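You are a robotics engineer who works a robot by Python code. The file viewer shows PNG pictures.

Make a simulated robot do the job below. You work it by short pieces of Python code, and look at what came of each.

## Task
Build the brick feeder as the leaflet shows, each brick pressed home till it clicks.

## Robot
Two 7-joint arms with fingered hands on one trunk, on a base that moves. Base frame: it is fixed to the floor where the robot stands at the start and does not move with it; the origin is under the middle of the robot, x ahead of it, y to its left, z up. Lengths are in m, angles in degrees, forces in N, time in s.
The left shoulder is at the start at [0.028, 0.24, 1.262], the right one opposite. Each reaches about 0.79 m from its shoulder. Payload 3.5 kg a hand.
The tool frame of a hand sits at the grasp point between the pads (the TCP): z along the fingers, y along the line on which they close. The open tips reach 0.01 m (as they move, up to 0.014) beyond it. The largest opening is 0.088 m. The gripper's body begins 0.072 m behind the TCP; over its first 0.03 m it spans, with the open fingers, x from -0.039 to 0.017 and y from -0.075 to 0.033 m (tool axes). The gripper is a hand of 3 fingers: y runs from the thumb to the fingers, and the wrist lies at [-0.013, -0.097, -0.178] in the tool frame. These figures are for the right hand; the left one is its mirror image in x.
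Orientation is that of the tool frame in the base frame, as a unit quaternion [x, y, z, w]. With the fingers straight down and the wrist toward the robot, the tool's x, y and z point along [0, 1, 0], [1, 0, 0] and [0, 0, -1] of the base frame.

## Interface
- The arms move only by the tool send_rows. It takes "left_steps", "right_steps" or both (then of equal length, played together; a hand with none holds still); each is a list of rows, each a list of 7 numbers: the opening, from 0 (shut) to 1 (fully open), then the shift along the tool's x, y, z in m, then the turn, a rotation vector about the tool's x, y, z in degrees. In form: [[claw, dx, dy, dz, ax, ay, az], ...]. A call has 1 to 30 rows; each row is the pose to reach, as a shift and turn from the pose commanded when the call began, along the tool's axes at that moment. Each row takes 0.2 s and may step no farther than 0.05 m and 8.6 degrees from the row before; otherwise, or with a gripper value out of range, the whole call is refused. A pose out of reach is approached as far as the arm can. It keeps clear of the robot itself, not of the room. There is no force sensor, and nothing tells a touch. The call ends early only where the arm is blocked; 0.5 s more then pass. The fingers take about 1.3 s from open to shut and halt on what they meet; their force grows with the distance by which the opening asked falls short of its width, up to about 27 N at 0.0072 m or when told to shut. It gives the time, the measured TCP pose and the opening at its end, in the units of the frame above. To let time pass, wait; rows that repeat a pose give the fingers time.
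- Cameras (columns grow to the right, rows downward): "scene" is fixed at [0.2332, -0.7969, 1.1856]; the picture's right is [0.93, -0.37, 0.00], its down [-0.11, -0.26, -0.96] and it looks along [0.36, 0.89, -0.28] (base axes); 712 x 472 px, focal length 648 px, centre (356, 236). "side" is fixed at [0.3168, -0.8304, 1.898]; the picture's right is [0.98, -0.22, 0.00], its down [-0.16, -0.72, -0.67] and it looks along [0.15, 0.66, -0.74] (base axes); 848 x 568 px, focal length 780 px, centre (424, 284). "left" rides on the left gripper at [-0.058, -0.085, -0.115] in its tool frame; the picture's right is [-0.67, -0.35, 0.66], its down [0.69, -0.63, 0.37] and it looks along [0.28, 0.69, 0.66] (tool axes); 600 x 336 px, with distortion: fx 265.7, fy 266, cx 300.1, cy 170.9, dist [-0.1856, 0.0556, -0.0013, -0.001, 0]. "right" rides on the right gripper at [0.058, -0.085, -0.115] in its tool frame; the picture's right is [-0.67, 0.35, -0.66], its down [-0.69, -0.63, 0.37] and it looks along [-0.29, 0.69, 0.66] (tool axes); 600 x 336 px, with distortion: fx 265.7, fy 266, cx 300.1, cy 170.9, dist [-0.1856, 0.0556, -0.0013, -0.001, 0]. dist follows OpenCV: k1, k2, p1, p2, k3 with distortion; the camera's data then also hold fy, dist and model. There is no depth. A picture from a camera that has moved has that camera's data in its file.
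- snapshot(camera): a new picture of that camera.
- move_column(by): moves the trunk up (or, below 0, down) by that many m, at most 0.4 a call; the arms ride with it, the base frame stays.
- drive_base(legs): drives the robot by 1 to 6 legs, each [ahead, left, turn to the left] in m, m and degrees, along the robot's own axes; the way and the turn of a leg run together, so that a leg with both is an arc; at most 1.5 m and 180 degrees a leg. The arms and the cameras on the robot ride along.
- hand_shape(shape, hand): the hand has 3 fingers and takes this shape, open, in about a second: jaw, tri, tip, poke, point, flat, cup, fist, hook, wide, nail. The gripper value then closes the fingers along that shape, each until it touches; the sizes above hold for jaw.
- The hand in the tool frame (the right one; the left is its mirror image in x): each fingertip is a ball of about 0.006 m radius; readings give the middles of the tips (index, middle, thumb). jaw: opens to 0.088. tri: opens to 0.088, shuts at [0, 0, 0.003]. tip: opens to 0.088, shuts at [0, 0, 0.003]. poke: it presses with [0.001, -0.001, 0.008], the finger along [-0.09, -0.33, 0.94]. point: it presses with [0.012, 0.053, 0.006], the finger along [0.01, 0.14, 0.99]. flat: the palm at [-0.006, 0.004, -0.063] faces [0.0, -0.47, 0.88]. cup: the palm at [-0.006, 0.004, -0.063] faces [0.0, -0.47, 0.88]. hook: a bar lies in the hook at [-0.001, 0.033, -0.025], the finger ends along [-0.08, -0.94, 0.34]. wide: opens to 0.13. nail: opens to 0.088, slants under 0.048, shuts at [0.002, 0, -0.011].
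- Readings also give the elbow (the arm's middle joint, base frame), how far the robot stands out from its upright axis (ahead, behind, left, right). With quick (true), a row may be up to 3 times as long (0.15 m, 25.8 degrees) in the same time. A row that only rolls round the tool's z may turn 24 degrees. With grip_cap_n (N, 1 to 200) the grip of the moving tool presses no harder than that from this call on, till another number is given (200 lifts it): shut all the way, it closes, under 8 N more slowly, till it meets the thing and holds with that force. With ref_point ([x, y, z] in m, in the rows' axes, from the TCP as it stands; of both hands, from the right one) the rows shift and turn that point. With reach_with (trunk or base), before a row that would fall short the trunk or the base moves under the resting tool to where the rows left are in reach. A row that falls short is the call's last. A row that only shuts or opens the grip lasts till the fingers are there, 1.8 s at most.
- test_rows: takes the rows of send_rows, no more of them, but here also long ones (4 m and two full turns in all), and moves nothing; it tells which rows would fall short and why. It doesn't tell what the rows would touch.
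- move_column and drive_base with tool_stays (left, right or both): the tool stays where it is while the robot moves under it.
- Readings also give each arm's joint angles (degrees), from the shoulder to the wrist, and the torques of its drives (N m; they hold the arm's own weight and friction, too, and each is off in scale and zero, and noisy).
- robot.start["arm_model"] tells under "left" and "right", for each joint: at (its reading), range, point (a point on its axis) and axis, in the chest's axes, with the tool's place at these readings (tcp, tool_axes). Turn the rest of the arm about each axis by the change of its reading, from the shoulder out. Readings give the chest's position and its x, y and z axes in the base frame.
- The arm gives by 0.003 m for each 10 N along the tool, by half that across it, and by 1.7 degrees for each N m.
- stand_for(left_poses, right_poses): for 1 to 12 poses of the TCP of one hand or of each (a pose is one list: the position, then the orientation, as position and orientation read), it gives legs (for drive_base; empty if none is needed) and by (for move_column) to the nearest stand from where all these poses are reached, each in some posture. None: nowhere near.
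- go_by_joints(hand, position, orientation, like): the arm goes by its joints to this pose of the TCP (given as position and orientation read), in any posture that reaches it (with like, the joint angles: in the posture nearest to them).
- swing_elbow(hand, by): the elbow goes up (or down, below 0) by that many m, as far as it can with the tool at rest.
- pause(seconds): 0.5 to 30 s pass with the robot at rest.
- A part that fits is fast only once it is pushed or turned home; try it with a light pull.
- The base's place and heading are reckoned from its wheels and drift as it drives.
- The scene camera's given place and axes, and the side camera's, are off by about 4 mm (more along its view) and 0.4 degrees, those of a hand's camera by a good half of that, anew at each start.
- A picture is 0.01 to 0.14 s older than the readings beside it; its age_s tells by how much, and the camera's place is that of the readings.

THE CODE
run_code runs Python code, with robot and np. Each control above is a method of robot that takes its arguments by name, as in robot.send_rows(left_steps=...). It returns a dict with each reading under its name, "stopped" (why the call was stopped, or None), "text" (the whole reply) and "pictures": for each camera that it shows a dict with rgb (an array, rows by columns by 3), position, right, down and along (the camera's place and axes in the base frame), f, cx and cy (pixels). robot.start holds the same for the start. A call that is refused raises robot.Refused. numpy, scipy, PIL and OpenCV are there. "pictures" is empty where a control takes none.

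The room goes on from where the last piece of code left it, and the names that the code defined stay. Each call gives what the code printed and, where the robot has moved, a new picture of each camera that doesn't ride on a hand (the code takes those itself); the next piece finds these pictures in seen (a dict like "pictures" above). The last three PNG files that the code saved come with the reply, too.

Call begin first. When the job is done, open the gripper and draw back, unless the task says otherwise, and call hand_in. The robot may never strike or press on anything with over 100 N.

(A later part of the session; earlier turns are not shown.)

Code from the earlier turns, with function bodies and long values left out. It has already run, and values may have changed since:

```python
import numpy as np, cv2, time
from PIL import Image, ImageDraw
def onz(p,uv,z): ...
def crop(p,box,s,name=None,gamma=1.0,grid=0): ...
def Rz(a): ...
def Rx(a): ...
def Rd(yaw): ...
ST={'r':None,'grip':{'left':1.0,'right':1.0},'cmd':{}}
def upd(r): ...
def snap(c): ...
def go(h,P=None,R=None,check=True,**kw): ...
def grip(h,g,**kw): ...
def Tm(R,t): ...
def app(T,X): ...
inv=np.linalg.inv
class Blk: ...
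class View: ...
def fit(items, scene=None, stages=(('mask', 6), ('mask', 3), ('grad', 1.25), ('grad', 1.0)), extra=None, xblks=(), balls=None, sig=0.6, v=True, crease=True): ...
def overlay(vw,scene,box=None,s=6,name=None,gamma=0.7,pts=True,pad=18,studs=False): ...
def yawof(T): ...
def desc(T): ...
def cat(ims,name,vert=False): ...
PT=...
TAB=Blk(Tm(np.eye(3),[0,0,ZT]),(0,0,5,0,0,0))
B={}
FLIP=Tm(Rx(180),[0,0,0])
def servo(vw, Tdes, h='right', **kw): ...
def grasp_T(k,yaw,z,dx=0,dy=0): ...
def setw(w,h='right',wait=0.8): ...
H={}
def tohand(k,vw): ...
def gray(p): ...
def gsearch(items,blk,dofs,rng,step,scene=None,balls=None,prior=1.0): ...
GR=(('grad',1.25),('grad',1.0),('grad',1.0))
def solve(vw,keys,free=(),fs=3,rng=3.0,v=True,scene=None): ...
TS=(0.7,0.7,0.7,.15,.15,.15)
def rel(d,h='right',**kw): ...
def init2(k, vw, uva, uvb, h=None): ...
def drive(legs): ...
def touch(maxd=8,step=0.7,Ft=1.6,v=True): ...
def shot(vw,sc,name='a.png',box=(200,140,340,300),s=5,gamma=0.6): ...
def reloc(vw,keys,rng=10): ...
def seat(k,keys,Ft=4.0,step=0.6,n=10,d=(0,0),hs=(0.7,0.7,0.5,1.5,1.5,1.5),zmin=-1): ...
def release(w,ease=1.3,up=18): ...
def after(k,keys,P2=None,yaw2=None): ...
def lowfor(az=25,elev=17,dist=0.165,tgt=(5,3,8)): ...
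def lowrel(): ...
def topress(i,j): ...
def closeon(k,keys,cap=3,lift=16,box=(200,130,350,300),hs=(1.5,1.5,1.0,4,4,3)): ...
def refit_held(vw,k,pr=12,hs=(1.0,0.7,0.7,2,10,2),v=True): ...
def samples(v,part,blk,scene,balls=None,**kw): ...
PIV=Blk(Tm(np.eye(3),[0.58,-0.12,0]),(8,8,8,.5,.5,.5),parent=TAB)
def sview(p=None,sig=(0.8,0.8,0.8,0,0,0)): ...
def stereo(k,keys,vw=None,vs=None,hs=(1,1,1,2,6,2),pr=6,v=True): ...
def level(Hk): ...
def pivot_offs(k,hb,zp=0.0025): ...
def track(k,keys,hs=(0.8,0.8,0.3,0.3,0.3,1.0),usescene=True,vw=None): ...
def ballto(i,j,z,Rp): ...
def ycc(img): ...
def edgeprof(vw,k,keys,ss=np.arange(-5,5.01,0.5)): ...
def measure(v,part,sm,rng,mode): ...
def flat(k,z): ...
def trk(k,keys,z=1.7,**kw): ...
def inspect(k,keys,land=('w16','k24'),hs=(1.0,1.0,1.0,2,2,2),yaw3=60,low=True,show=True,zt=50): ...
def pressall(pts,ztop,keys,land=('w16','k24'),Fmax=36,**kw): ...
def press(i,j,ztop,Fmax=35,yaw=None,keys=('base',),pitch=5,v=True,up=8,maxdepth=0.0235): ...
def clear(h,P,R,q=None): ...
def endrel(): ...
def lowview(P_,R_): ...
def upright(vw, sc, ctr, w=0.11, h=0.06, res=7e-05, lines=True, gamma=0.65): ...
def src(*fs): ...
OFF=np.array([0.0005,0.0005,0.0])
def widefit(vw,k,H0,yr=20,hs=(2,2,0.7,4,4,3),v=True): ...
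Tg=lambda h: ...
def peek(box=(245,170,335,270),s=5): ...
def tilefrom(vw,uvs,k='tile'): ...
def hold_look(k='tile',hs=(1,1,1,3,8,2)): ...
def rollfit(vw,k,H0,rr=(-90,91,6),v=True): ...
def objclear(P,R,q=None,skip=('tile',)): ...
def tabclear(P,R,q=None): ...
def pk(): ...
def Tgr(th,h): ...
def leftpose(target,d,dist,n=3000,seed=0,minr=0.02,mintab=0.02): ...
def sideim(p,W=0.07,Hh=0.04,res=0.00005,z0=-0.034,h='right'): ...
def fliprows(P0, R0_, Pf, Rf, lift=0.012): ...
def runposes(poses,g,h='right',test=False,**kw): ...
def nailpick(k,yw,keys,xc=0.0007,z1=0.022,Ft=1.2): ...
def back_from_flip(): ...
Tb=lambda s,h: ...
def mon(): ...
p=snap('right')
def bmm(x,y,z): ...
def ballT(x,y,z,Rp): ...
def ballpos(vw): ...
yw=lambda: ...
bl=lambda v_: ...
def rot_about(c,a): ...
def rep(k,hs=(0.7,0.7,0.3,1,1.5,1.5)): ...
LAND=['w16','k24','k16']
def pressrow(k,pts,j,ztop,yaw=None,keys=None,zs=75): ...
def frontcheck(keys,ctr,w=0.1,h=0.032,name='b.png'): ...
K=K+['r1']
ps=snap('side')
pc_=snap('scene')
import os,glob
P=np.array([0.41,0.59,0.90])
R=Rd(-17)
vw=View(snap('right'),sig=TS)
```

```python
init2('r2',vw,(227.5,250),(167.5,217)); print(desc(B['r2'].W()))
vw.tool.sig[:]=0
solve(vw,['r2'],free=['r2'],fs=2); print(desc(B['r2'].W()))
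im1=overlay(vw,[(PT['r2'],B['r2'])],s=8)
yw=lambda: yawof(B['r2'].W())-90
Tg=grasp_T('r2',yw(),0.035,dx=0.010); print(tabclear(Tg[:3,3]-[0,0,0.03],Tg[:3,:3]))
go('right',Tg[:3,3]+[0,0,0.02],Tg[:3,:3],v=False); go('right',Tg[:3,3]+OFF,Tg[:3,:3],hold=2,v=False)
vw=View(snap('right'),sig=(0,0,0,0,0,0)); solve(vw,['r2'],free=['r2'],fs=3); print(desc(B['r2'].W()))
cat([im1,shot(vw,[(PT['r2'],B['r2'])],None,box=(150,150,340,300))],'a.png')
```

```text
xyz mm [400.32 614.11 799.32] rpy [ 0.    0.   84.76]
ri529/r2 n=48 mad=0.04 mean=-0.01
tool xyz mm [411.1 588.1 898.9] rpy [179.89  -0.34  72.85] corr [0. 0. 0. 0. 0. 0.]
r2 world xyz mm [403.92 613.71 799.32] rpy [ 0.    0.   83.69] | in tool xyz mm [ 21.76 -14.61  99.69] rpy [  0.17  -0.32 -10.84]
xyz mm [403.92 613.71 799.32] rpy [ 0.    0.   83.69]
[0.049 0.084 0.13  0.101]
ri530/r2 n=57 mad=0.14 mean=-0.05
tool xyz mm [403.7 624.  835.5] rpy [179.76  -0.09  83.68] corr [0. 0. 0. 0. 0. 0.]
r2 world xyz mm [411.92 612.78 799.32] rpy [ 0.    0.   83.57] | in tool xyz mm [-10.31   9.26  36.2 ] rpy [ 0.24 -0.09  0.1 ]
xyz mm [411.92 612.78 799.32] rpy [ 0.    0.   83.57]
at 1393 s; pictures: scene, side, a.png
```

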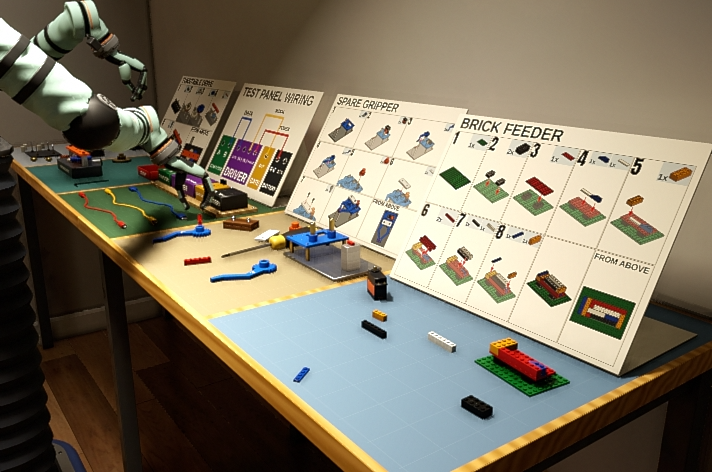

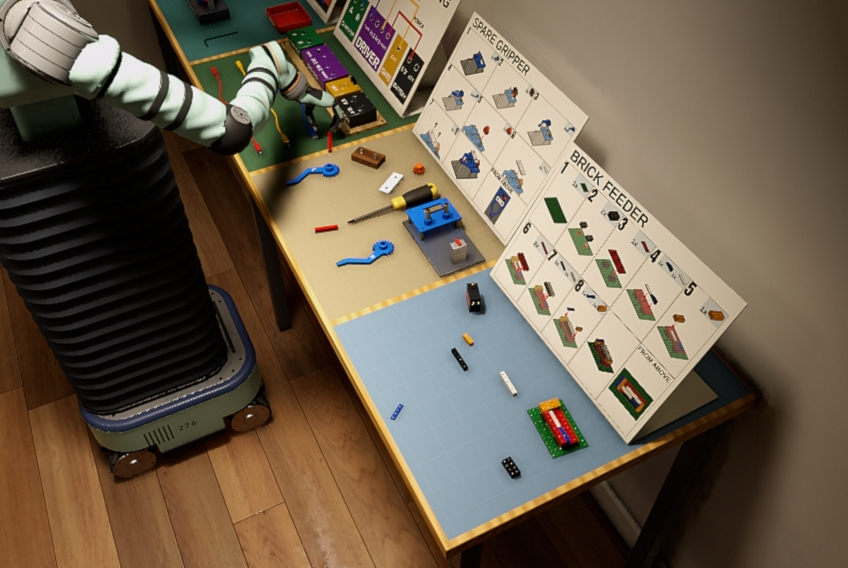

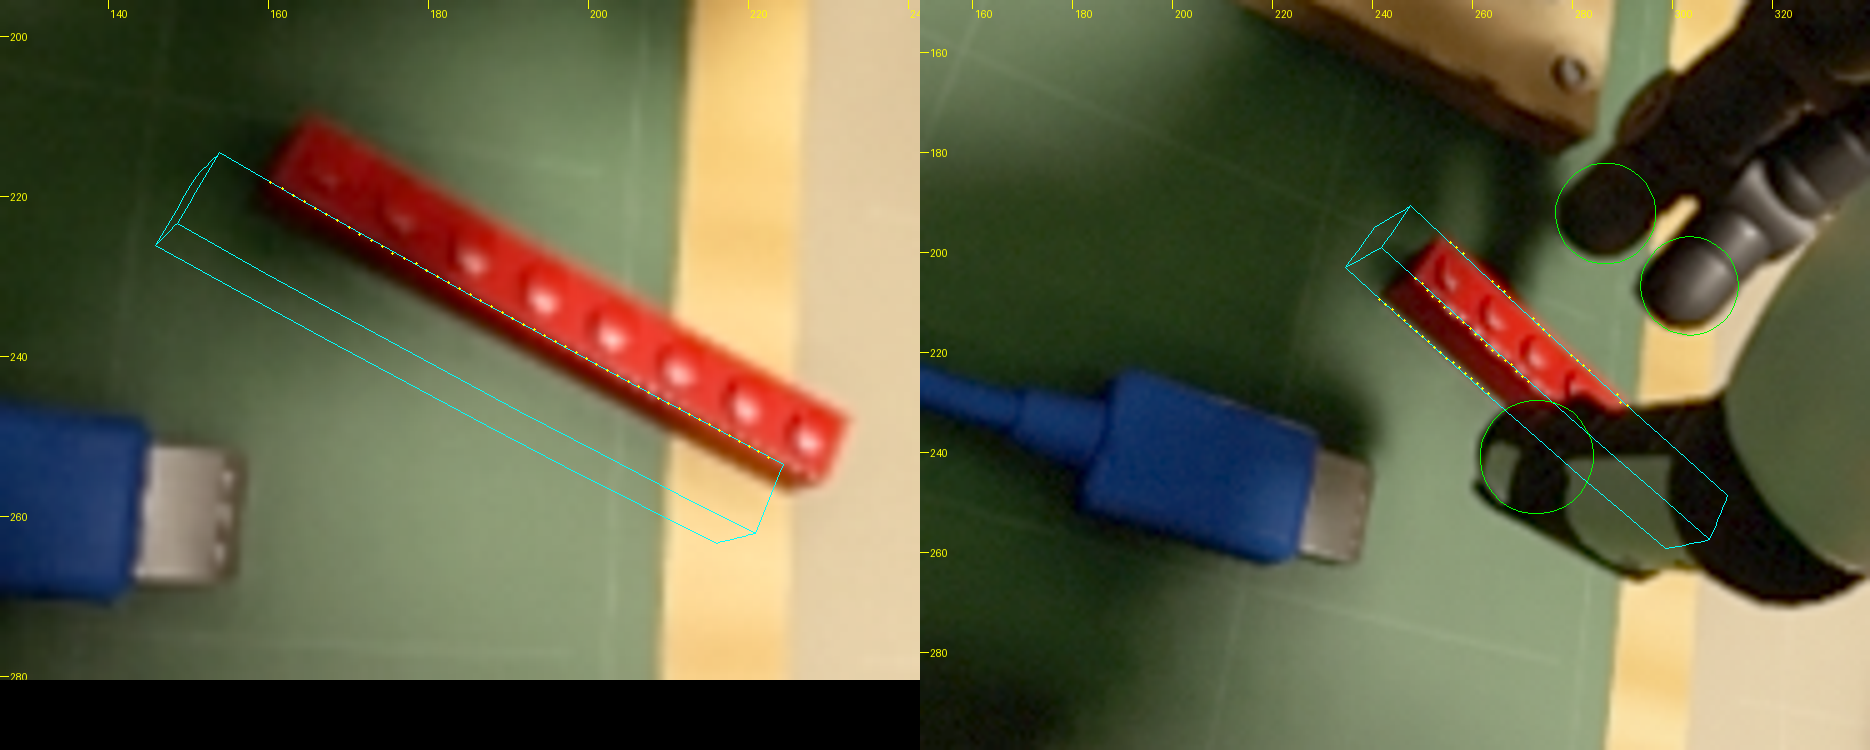

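```python
b=B['r2']; B['r2']=Blk(b.T()@Tm(np.eye(3),[-0.0075,0,0]),parent=b.parent)
solve(vw,['r2'],free=['r2'],fs=1); print(desc(B['r2'].W()))
pl=onz(vw.pic(),[(240,243),(235,262),(228,236),(192,224)],0.806); print(np.round(app(inv(B['r2'].W()),pl)*1000,1))
im1=shot(vw,[(PT['r2'],B['r2'])],None,box=(150,150,340,300))
setw(0.017)
servo(vw,grasp_T('r2',yw(),0.022,dx=0.010),step=0.008,hold=2,v=False)
vw=View(snap('right'),sig=(0,0,0,0,0,0)); solve(vw,['r2'],free=['r2'],fs=1); print(desc(B['r2'].W()))
cat([im1,shot(vw,[(PT['r2'],B['r2'])],None,box=(150,150,340,300))],'a.png')
```

```text
ri530/r2 n=60 mad=0.18 mean=-0.04
tool xyz mm [403.7 624.  835.5] rpy [179.76  -0.09  83.68] corr [0. 0. 0. 0. 0. 0.]
r2 world xyz mm [411.31 606.82 799.32] rpy [ 0.    0.   83.66] | in tool xyz mm [-16.3    9.3   36.19] rpy [ 0.24 -0.09  0.02]
xyz mm [411.31 606.82 799.32] rpy [ 0.    0.   83.66]
[[22.3 26.6  6.7]
 [18.7 38.2  6.7]
 [31.1 28.2  6.7]
 [52.4 36.8  6.7]]
grip right 0.0191 [[0.0062, 0.0144, 0.0033], [-0.0077, 0.0159, 0.0028], [0.0001, -0.0138, 0.002]] None
0.0176 [[0.0062, 0.0144, 0.0033], [-0.0077, 0.0147, 0.0044], [-0.0001, -0.0146, 0.0032]]
ri531/r2 n=40 mad=0.15 mean=+0.07
tool xyz mm [414.3 616.3 820.4] rpy [-179.83   -0.15   83.68] corr [0. 0. 0. 0. 0. 0.]
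r2 world xyz mm [411.29 607.14 799.32] rpy [ 0.    0.   83.51] | in tool xyz mm [-9.5  -1.92 21.06] rpy [-0.17 -0.15  0.16]
xyz mm [411.29 607.14 799.32] rpy [ 0.    0.   83.51]
at 1396 s; pictures: scene, side, a.png
```

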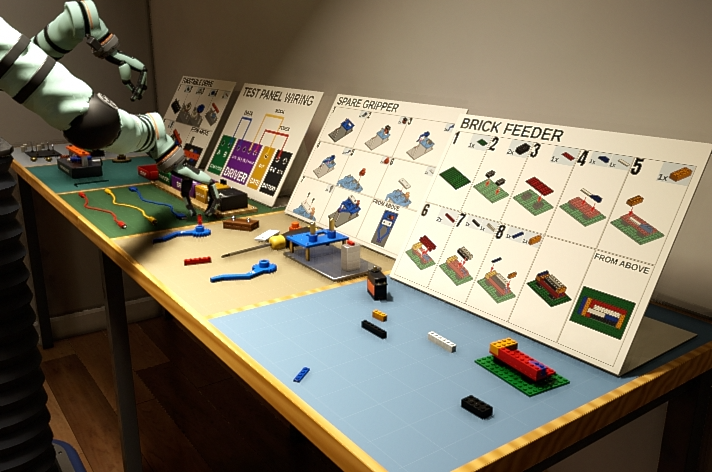

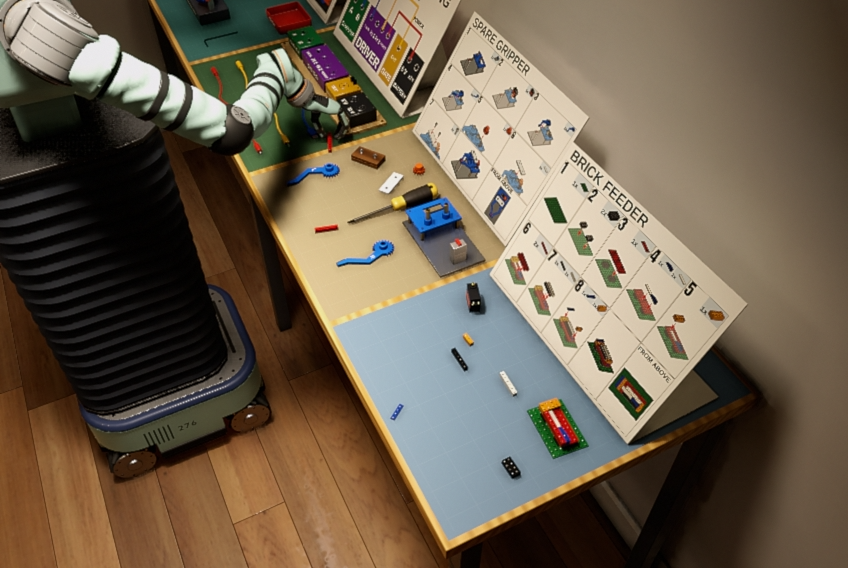

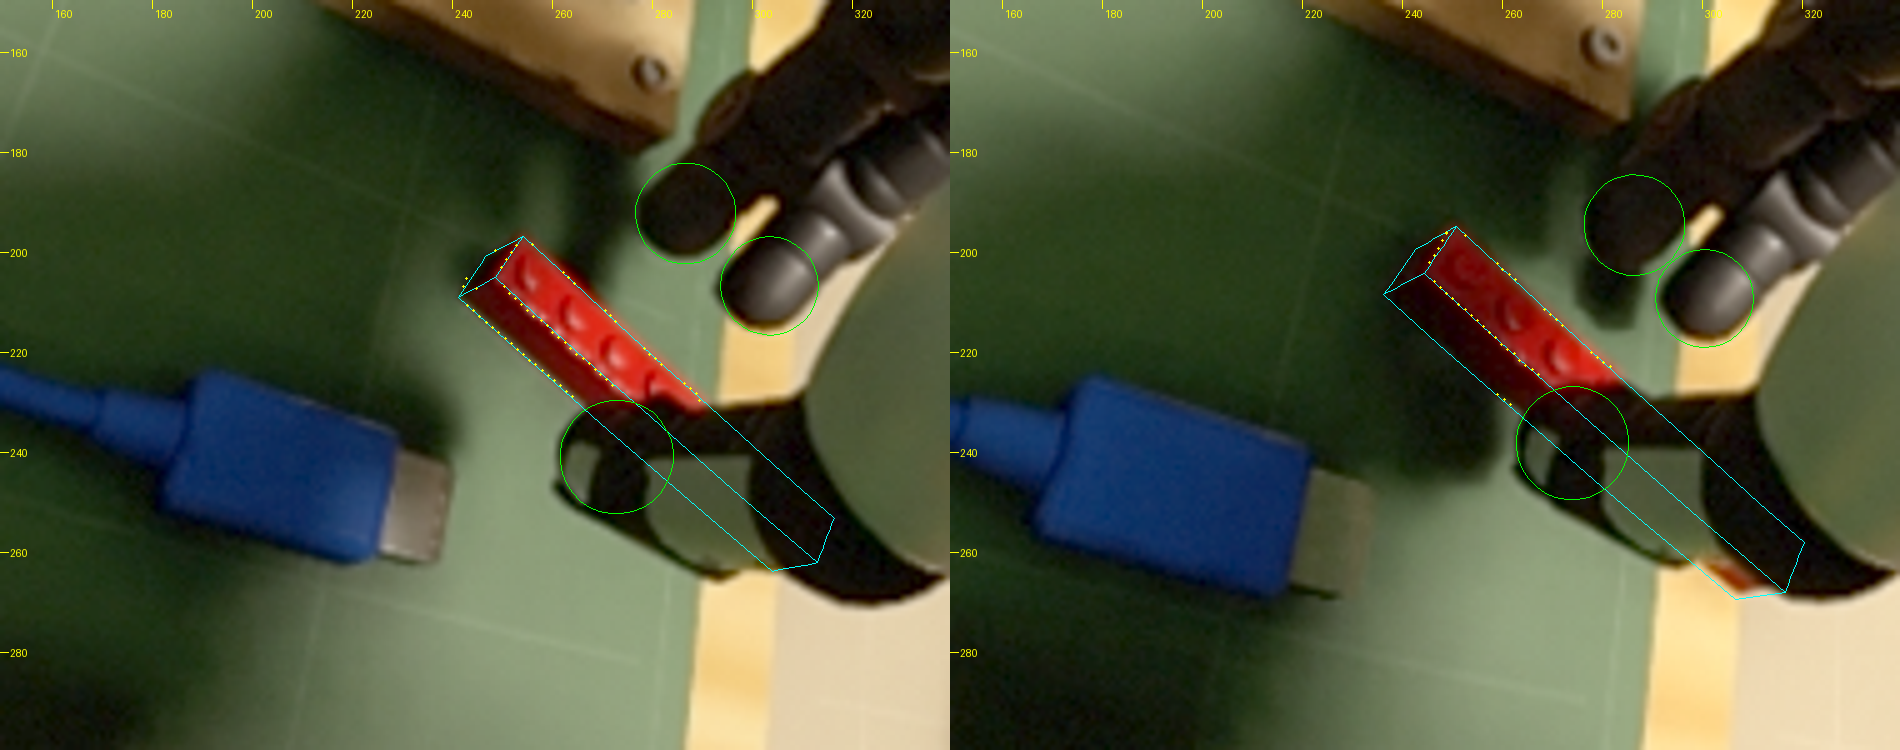

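```python
def lk(k,fs=0.7):
    vw=View(snap('right'),sig=(0,0,0,0,0,0)); solve(vw,[k],free=[k],fs=fs,v=False); print('in tool',desc(inv(vw.tool.W())@B[k].W()@FLIP)); return vw
servo(vw,grasp_T('r2',yw(),0.014,dx=0.010),step=0.004,hold=2,v=False); vw=lk('r2')
servo(vw,grasp_T('r2',yw(),0.012,dx=0.010),step=0.004,hold=2,v=False); vw=lk('r2')
touch(maxd=6,step=0.6,Ft=1.6); vw=lk('r2'); print(ST['r']['right_fingertips'])
shot(vw,[(PT['r2'],B['r2'])],'a.png',box=(200,150,350,300))
```

```text
in tool xyz mm [-9.74  0.78 14.84] rpy [-0.26 -0.23  0.05]
in tool xyz mm [-11.79   0.5   13.2 ] rpy [ 0.11  0.56 -0.02]
touch [(810.7, 0.3), (810.6, 2.2)]
in tool xyz mm [-10.19  -0.09  11.35] rpy [0.1  0.4  0.06]
[[0.0062, 0.0144, 0.0033], [-0.0077, 0.0147, 0.0044], [-0.0001, -0.0146, 0.0032]]
at 1398 s; pictures: scene, side, a.png
```

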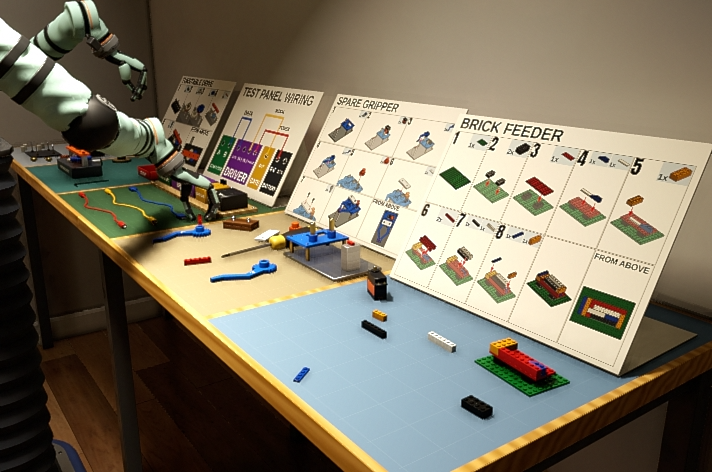

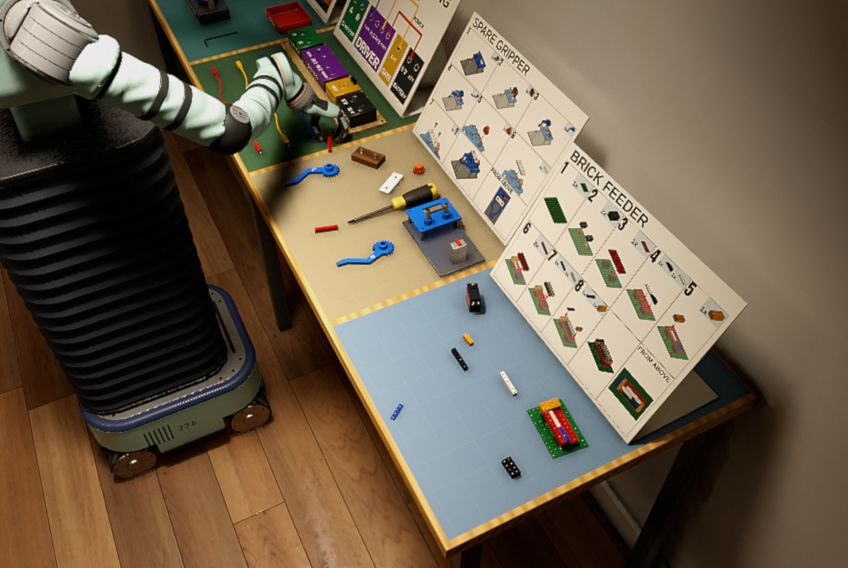

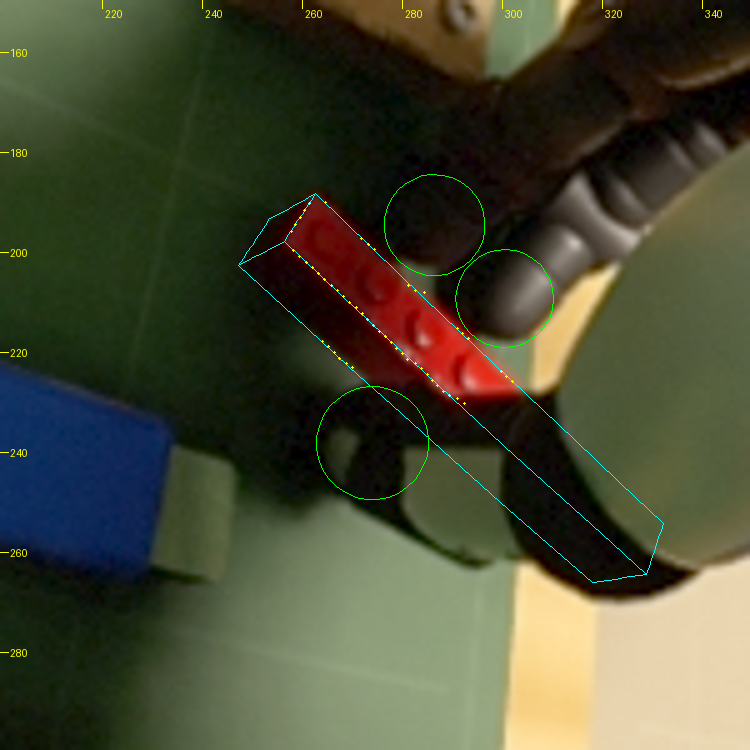

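```python
print('r1 was held at',desc(H['r1']@FLIP))
k='r2'
grip('right',0.0,grip_cap_n=3); r=upd(robot.pause(seconds=0.8)); print(r['right_grip_width'],r['right_fingertips'])
v1=lk(k,1.5); tohand(k,v1)
rel([0,0,8],step=0.004,hold=1)
v2=View(snap('right'),sig=(0,0,0,0,0,0)); hb=widefit(v2,k,H[k],yr=3)
print(ST['r']['right_grip_width'],ST['r']['right_fingertips'])
box=(200,150,350,300)
cat([shot(v1,[(PT[k],B[k])],None,box),shot(v2,[(PT[k],hb)],None,box)],'a.png')
```

```text
r1 was held at xyz mm [-13.74  -0.58  10.55] rpy [  0.72  -0.02 178.61]
grip right 0.003 [[0.0064, 0.0073, 0.0036], [-0.0067, 0.0058, 0.0045], [-0.0004, -0.0105, 0.0026]] None
0.0038 [[0.0084, 0.0068, 0.0028], [-0.0067, 0.0058, 0.0045], [0.0, -0.0108, 0.0029]]
in tool xyz mm [-12.74   4.52  10.39] rpy [0.04 0.48 1.65]
[(np.float64(0.3), np.float64(3.0)), (np.float64(0.29), np.float64(-3.0)), (np.float64(0.29), np.float64(0.0))]
ri536/r2 n=38 mad=0.25 mean=-0.09
held xyz mm [-11.69   3.34  10.36] rpy [0.37 0.22 6.7 ] [0.46 0.65 0.68 1.98 2.75 2.22]
0.0035 [[0.0084, 0.0068, 0.0028], [-0.0067, 0.0058, 0.0045], [-0.0007, -0.0108, 0.0032]]
at 1401 s; pictures: scene, side, a.png
```

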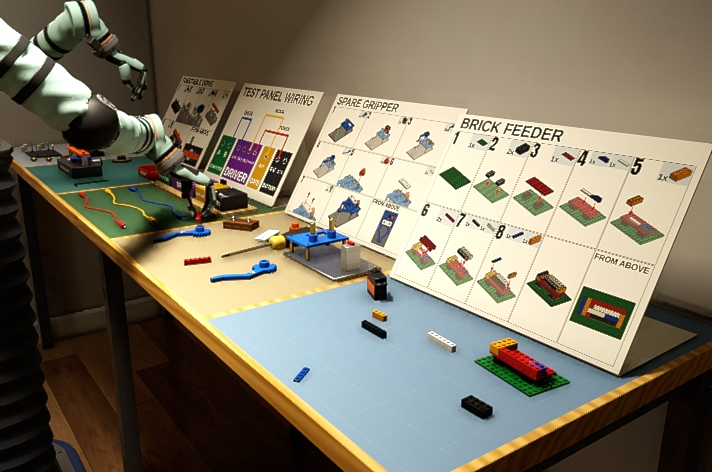

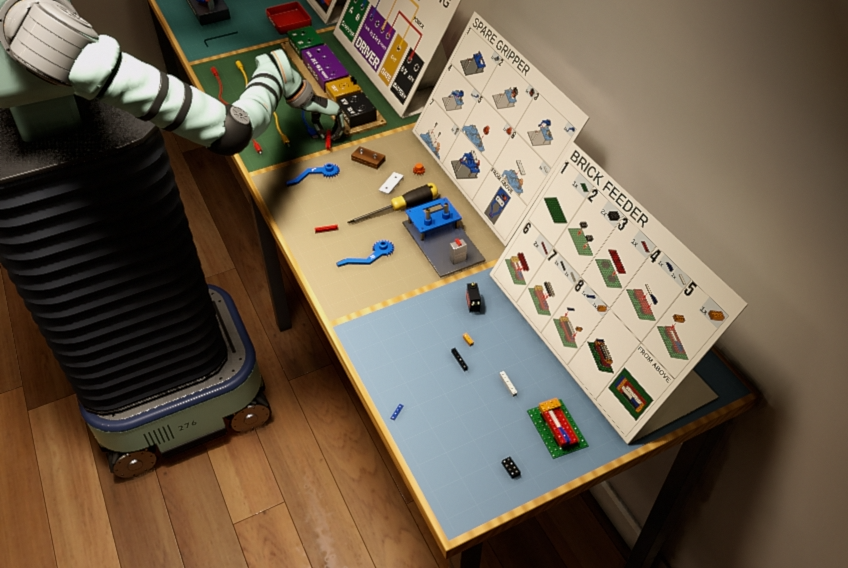

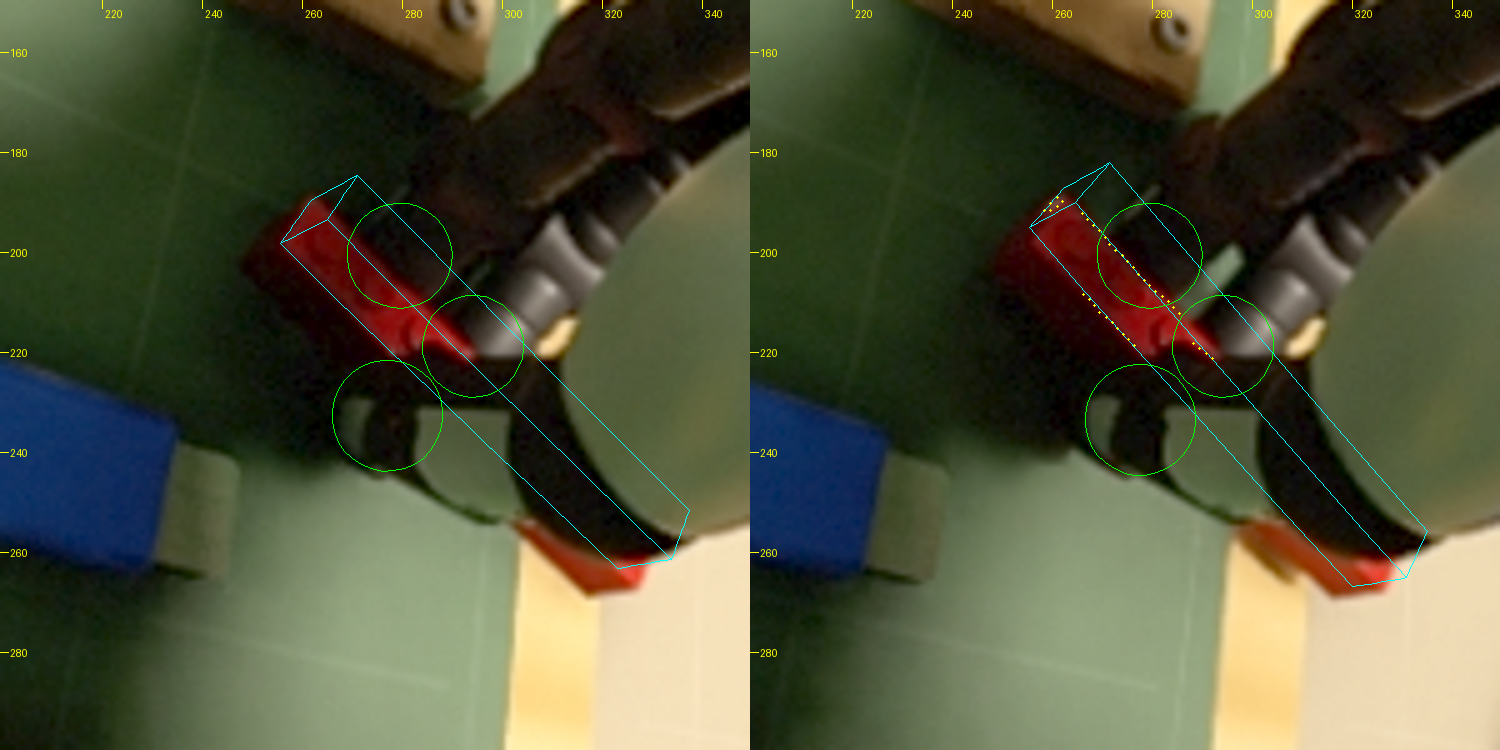

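```python
H0=H['r2'].copy(); H0[:3,3]=[-0.0102,-0.0018,0.0106]; H0[:3,:3]=Rx(180)
VMAX=260
hb=Blk(H0,(1.5,1.5,0.7,6,4,3),parent=v2.tool); it=[(v2,PT[k],hb)]
gsearch(it,hb,[0,1,5],[2,2,3],[.2,.2,.5]); fit(it,stages=GR); print(desc(hb.T()@FLIP),np.round(hb.sd,2)); H[k]=hb.T()
upd(robot.pause(seconds=6))
v3=View(snap('right'),sig=(0,0,0,0,0,0)); hb3=Blk(H[k],(1.5,1.5,0.7,6,4,3),parent=v3.tool); it=[(v3,PT[k],hb3)]
gsearch(it,hb3,[0,1,5],[1,1,2],[.2,.2,.5]); fit(it,stages=GR); print(desc(hb3.T()@FLIP),np.round(hb3.sd,2))
print(ST['r']['right_grip_width'],ST['r']['right_fingertips'])
box=(230,170,350,290)
cat([shot(v2,[(PT[k],hb)],None,box,s=7,gamma=0.45),shot(v3,[(PT[k],hb3)],None,box,s=7,gamma=0.45)],'a.png')
crop(snap('scene'),(160,180,240,250),10,'b.png')
```

```text
ri536/r2 n=29 mad=0.09 mean=+0.05
xyz mm [-9.62 -2.2  10.72] rpy [0.95 1.01 1.61] [0.64 0.66 0.65 2.84 2.2  1.85]
ri537/r2 n=26 mad=0.16 mean=+0.05
xyz mm [-9.44 -2.2  10.74] rpy [2.61 2.07 2.6 ] [0.81 0.65 0.65 3.26 2.37 2.07]
0.0056 [[0.0071, 0.0072, 0.003], [-0.0067, 0.0058, 0.0045], [0.0003, -0.0098, 0.0024]]
at 1407 s; pictures: scene, side, a.png, b.png
```

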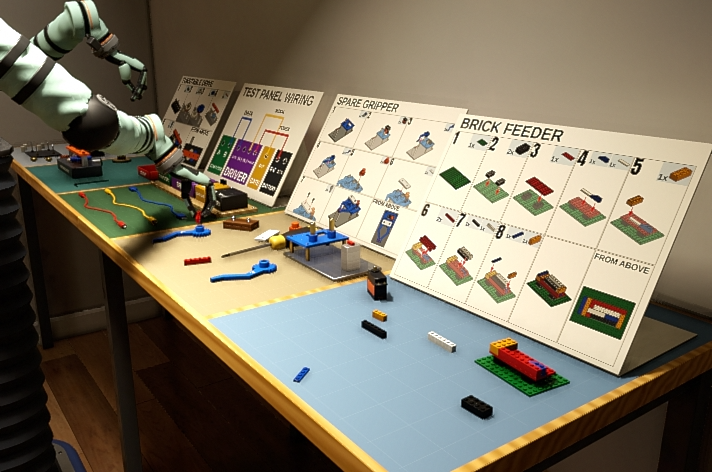

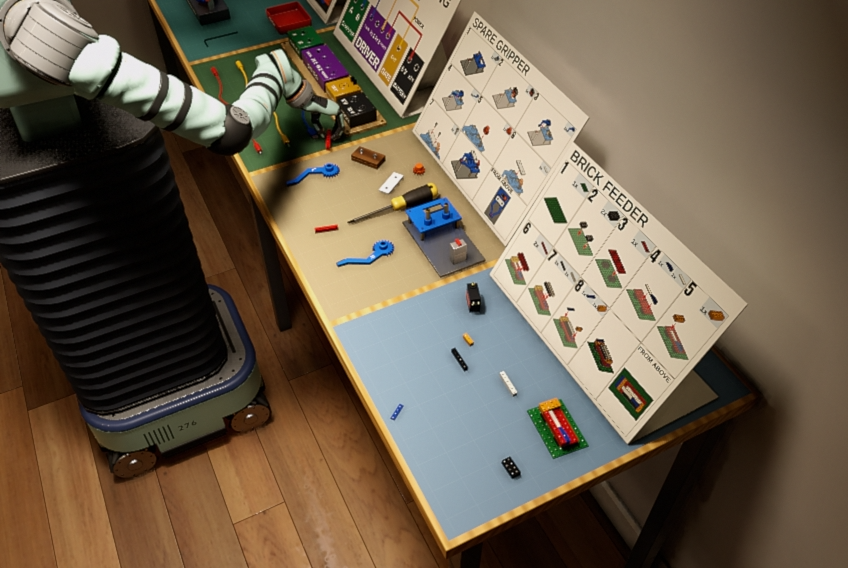

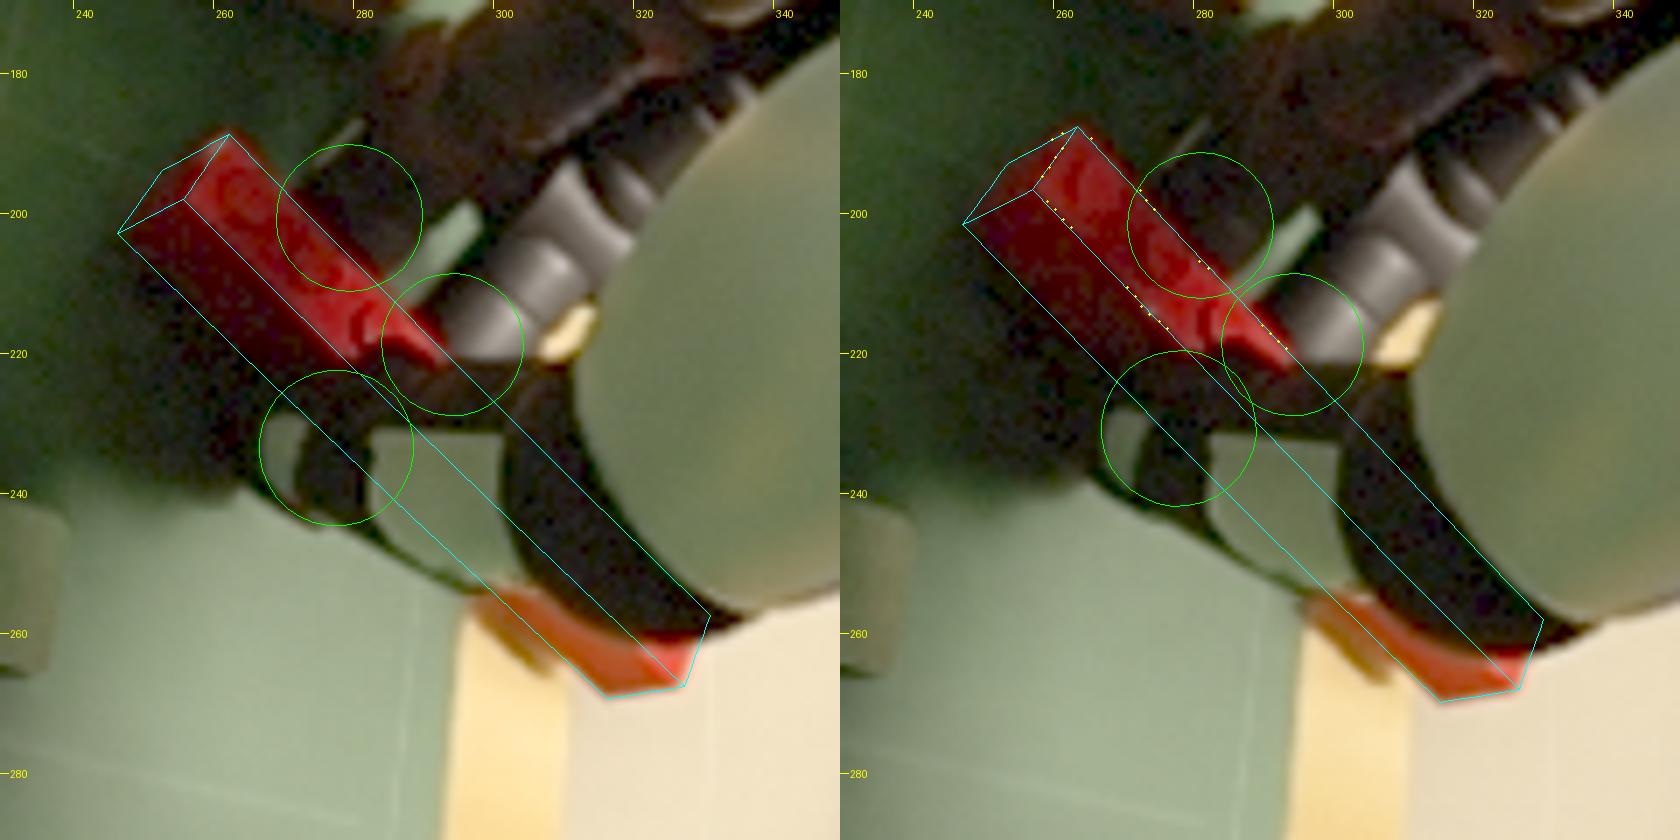

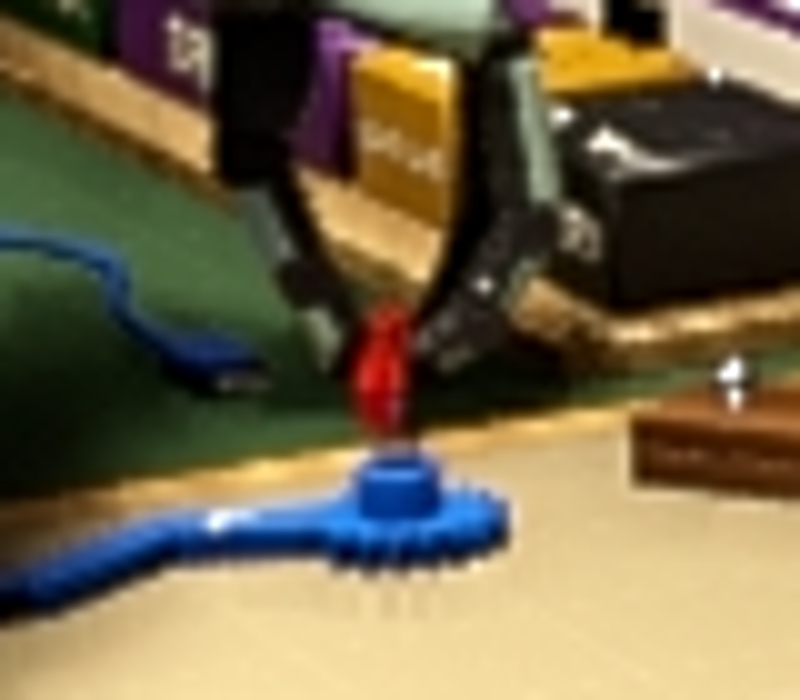

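```python
def heldfit(k,hs=(1.0,1.0,0.5,3,3,3),v=True):
    vw=View(snap('right'),sig=(0,0,0,0,0,0)); hb=Blk(H[k],hs,parent=vw.tool); it=[(vw,PT[k],hb)]
    gsearch(it,hb,[0,1,5],[1,1,2],[.2,.2,.5]); fit(it,stages=GR,v=False)
    if v: print('held',desc(hb.T()@FLIP),ST['r']['right_grip_width'])
    return vw,hb
P,R=ST['cmd']['right']
runposes([(P+np.array([0,0.004*np.sin(i*np.pi/3),0.002*(1-np.cos(i*np.pi/5))]),R) for i in range(1,31)],0.0)
v4,hb4=heldfit(k)
runposes([(P+np.array([0.004*np.sin(i*np.pi/3),0,0.002*(1-np.cos(i*np.pi/5))]),R) for i in range(1,31)],0.0)
v5,hb5=heldfit(k)
cat([shot(v4,[(PT[k],Blk(H[k],parent=v4.tool))],None,box,s=7,gamma=0.45),shot(v5,[(PT[k],Blk(H[k],parent=v5.tool))],None,box,s=7,gamma=0.45)],'a.png')
```

```text
held xyz mm [-9.72 -1.99 10.66] rpy [0.74 1.5  1.95] 0.0039
held xyz mm [-9.71 -2.   10.67] rpy [0.83 1.46 2.03] 0.0039
at 1420 s; pictures: scene, side, a.png
```

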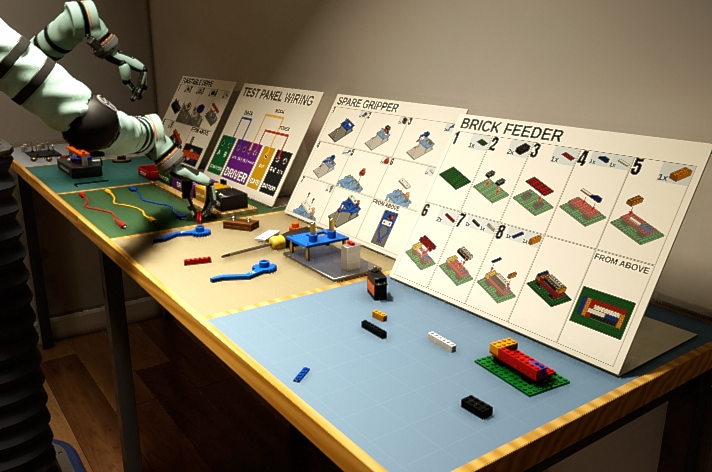

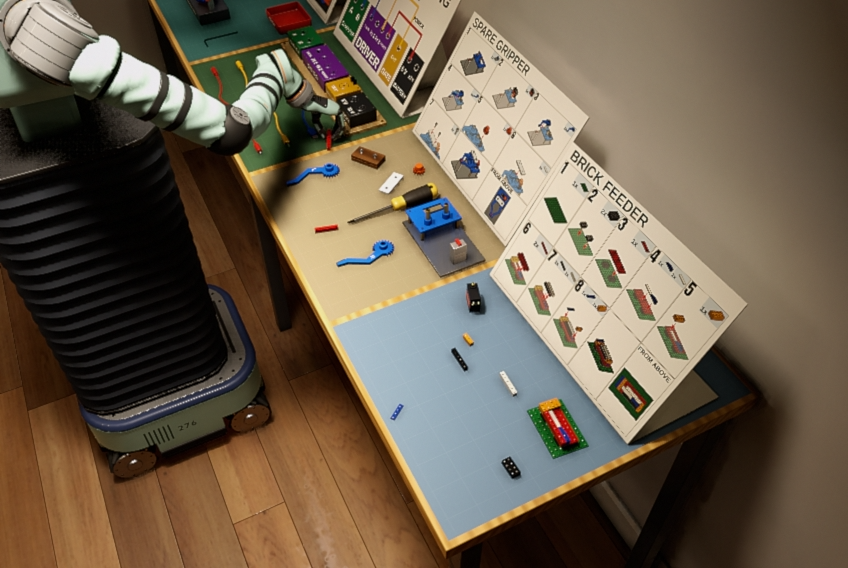

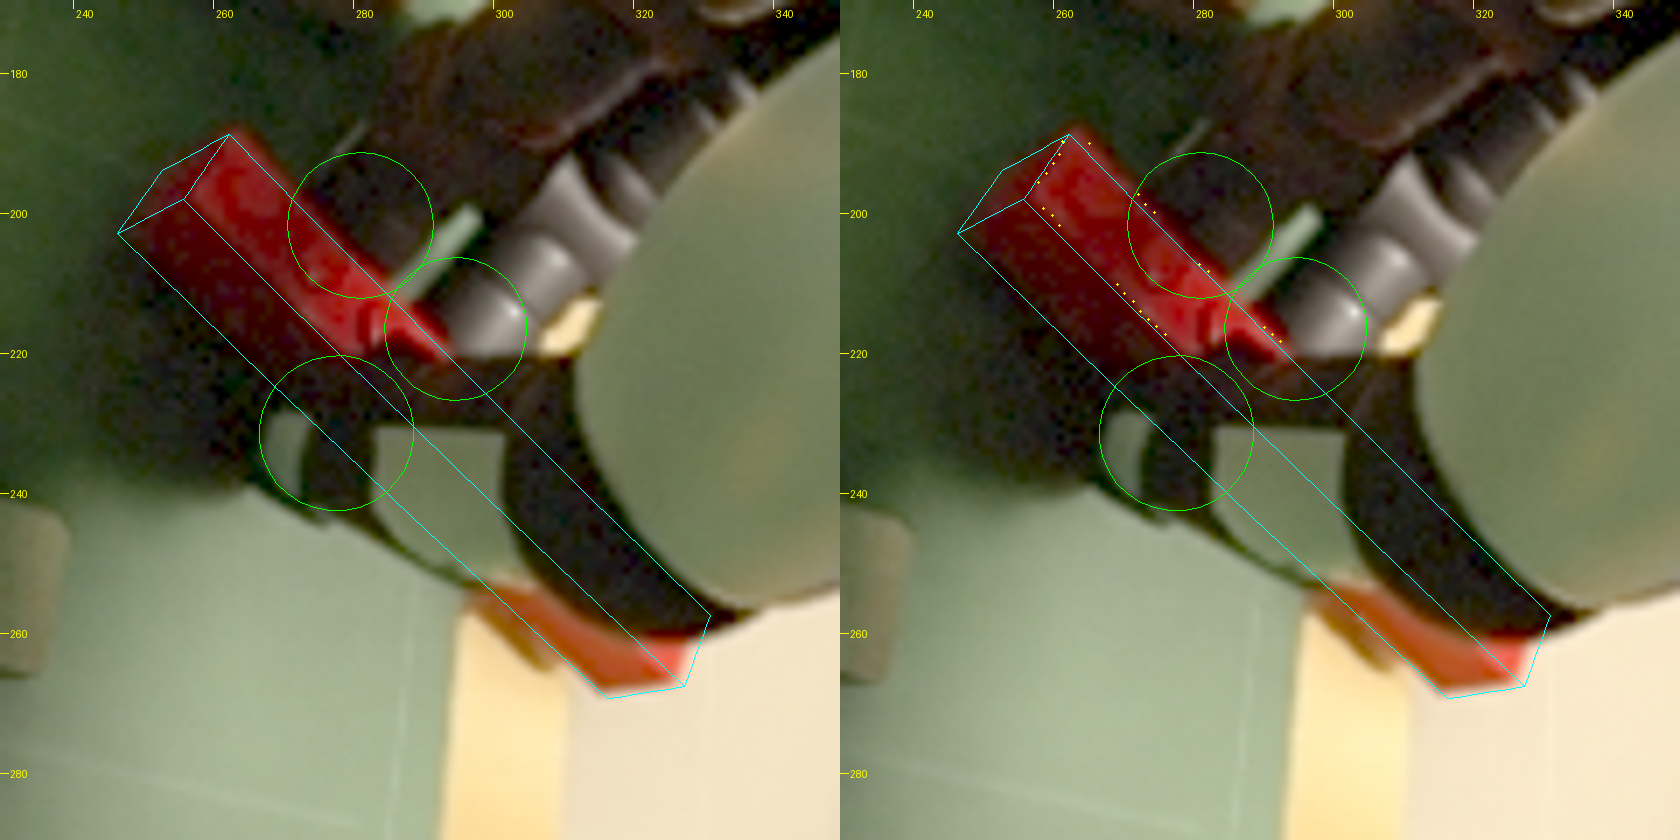

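```python
H[k]=hb5.T()
rel([0,0,30],step=0.008); P,R=ST['cmd']['right']
go('right',[P[0]-0.07*0.97,P[1]-0.07*0.243,0.885],Rd(5),step=0.02,hold=1,v=False)
v5,hb5=heldfit(k); print(ST['r']['right_elbow'])
x,y,hd=ST['r']['robot x, y, heading']; d=Rz(-hd)[:2,:2]@(np.array([0.112,-0.16])-[x,y]); print(d)
r=drive([[float(d[0]),float(d[1]),0]])
v5,hb5=heldfit(k); crop(v5.p,(0,0,600,336),3,'a.png',gamma=0.7,grid=50)
```

```text
held xyz mm [-9.79 -1.77 10.7 ] rpy [-0.24  1.47  2.18] 0.0039
[0.2109, 0.2914, 1.0468]
[ 0.015  -0.7374]
None [0.1079, -0.1668, 15.2] [0.5518, -0.1119, 0.8843] [0.5141, 0.1403, 1.0481]
held xyz mm [-9.82 -2.07 10.67] rpy [-0.1  1.6  2.5] 0.0039
at 1426 s; pictures: scene, side, a.png
```

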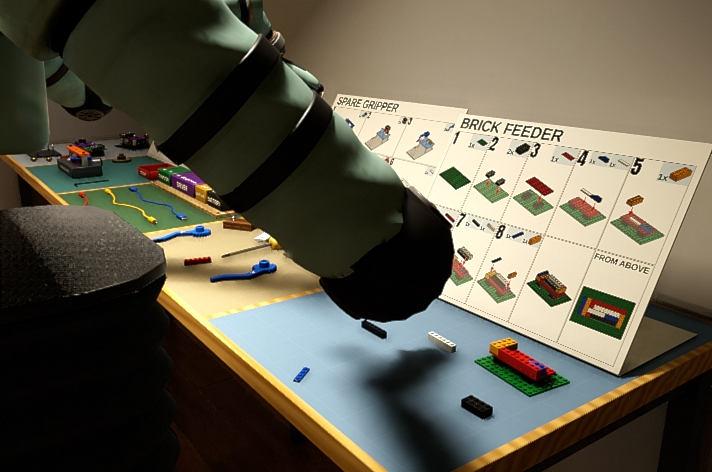

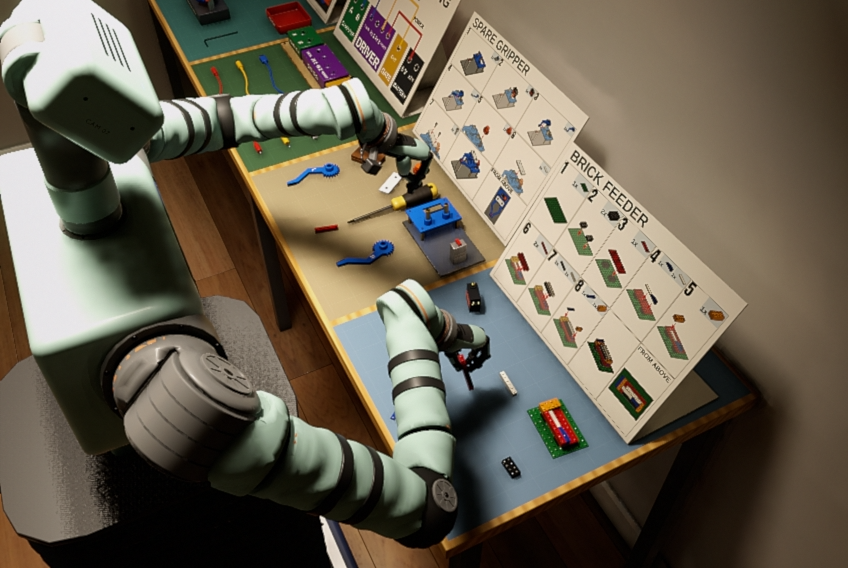

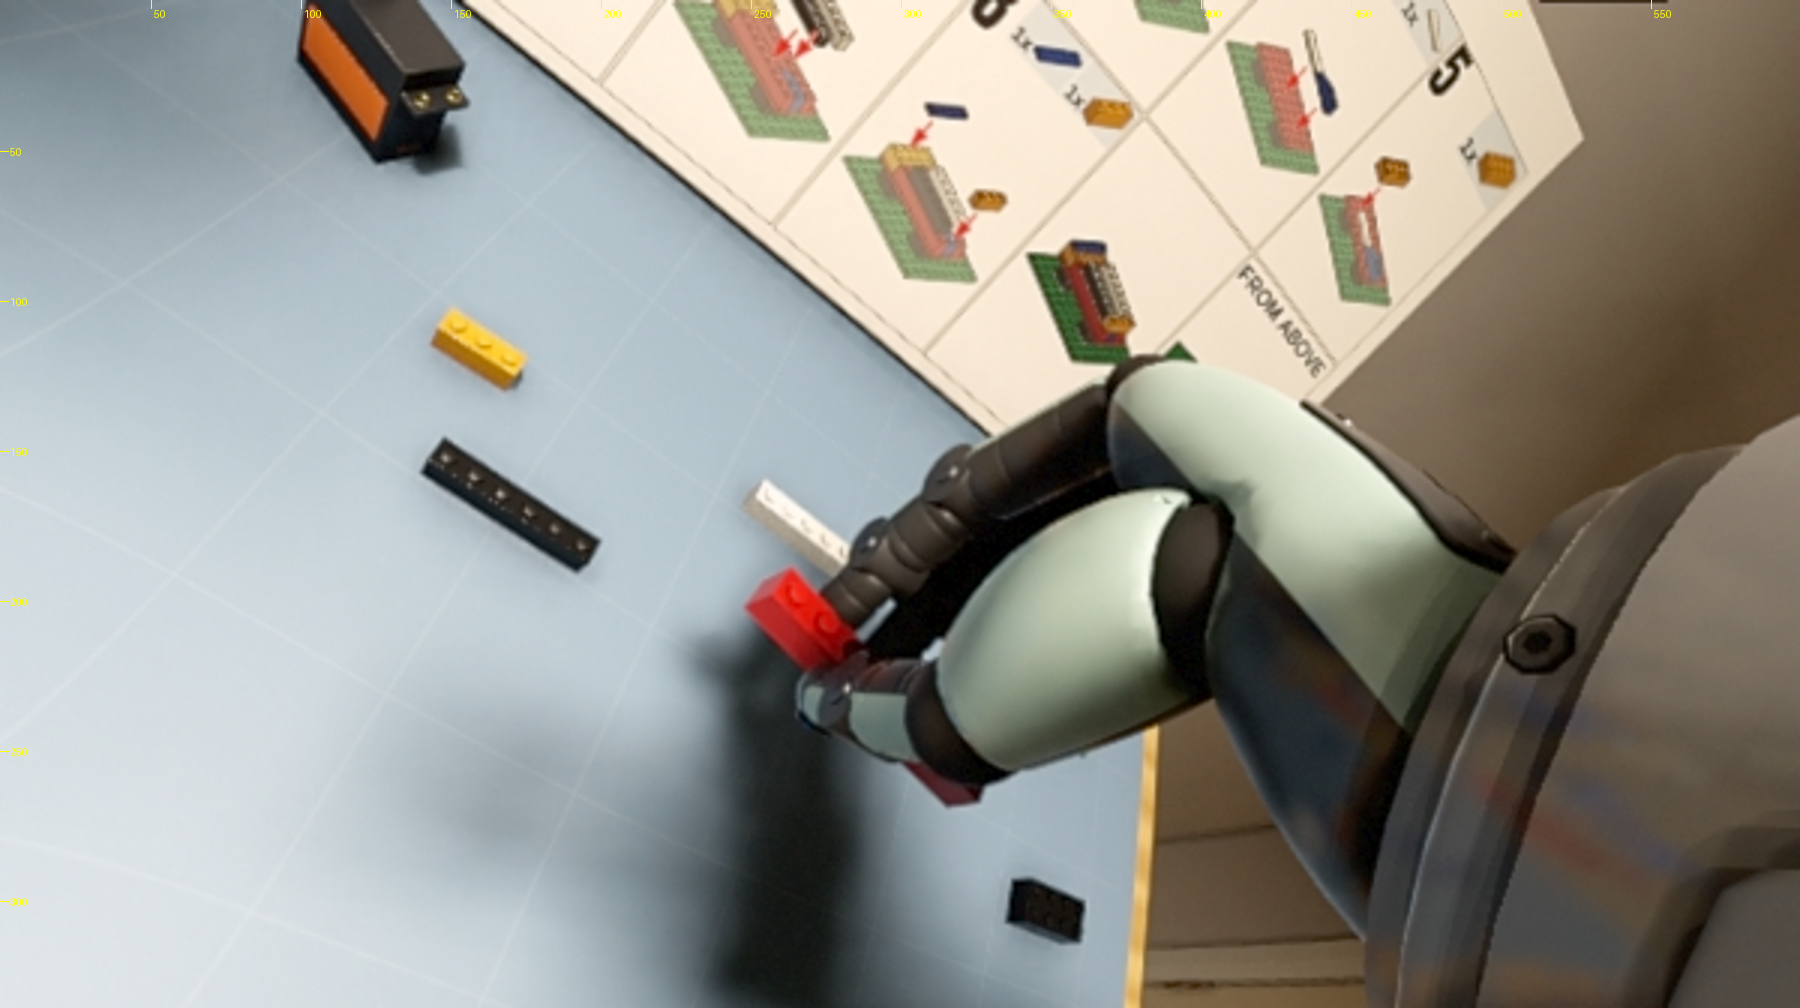

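```python
print(PIV.parent is TAB, desc(TAB.W()), desc(PIV.W()))
H[k]=hb5.T(); VMAX=999
yb=yawof(B['base'].W())+90; c0=B['base'].W()[:3,3]
Pv=np.r_[c0[:2],0.885]+Rd(yb)@np.array([-0.055,-0.02,0]); print(Pv,clear('right',Pv,Rd(yb)))
go('right',Pv,Rd(yb),step=0.02,hold=2,v=False)
vw=View(snap('right'),sig=TS)
overlay(vw,[(PT[j],B[j]) for j in K+LAND+['o13']],box=(50,50,400,336),s=4,name='a.png')
```

```text
True xyz mm [ -1.34   0.4  799.32] rpy [0.   0.   0.84] xyz mm [ 580.53 -109.15  791.99] rpy [-0.33 -0.19  1.23]
[ 0.6687 -0.2606  0.885 ] [0.071  0.1069 0.0322]
at 1429 s; pictures: scene, side, a.png
```

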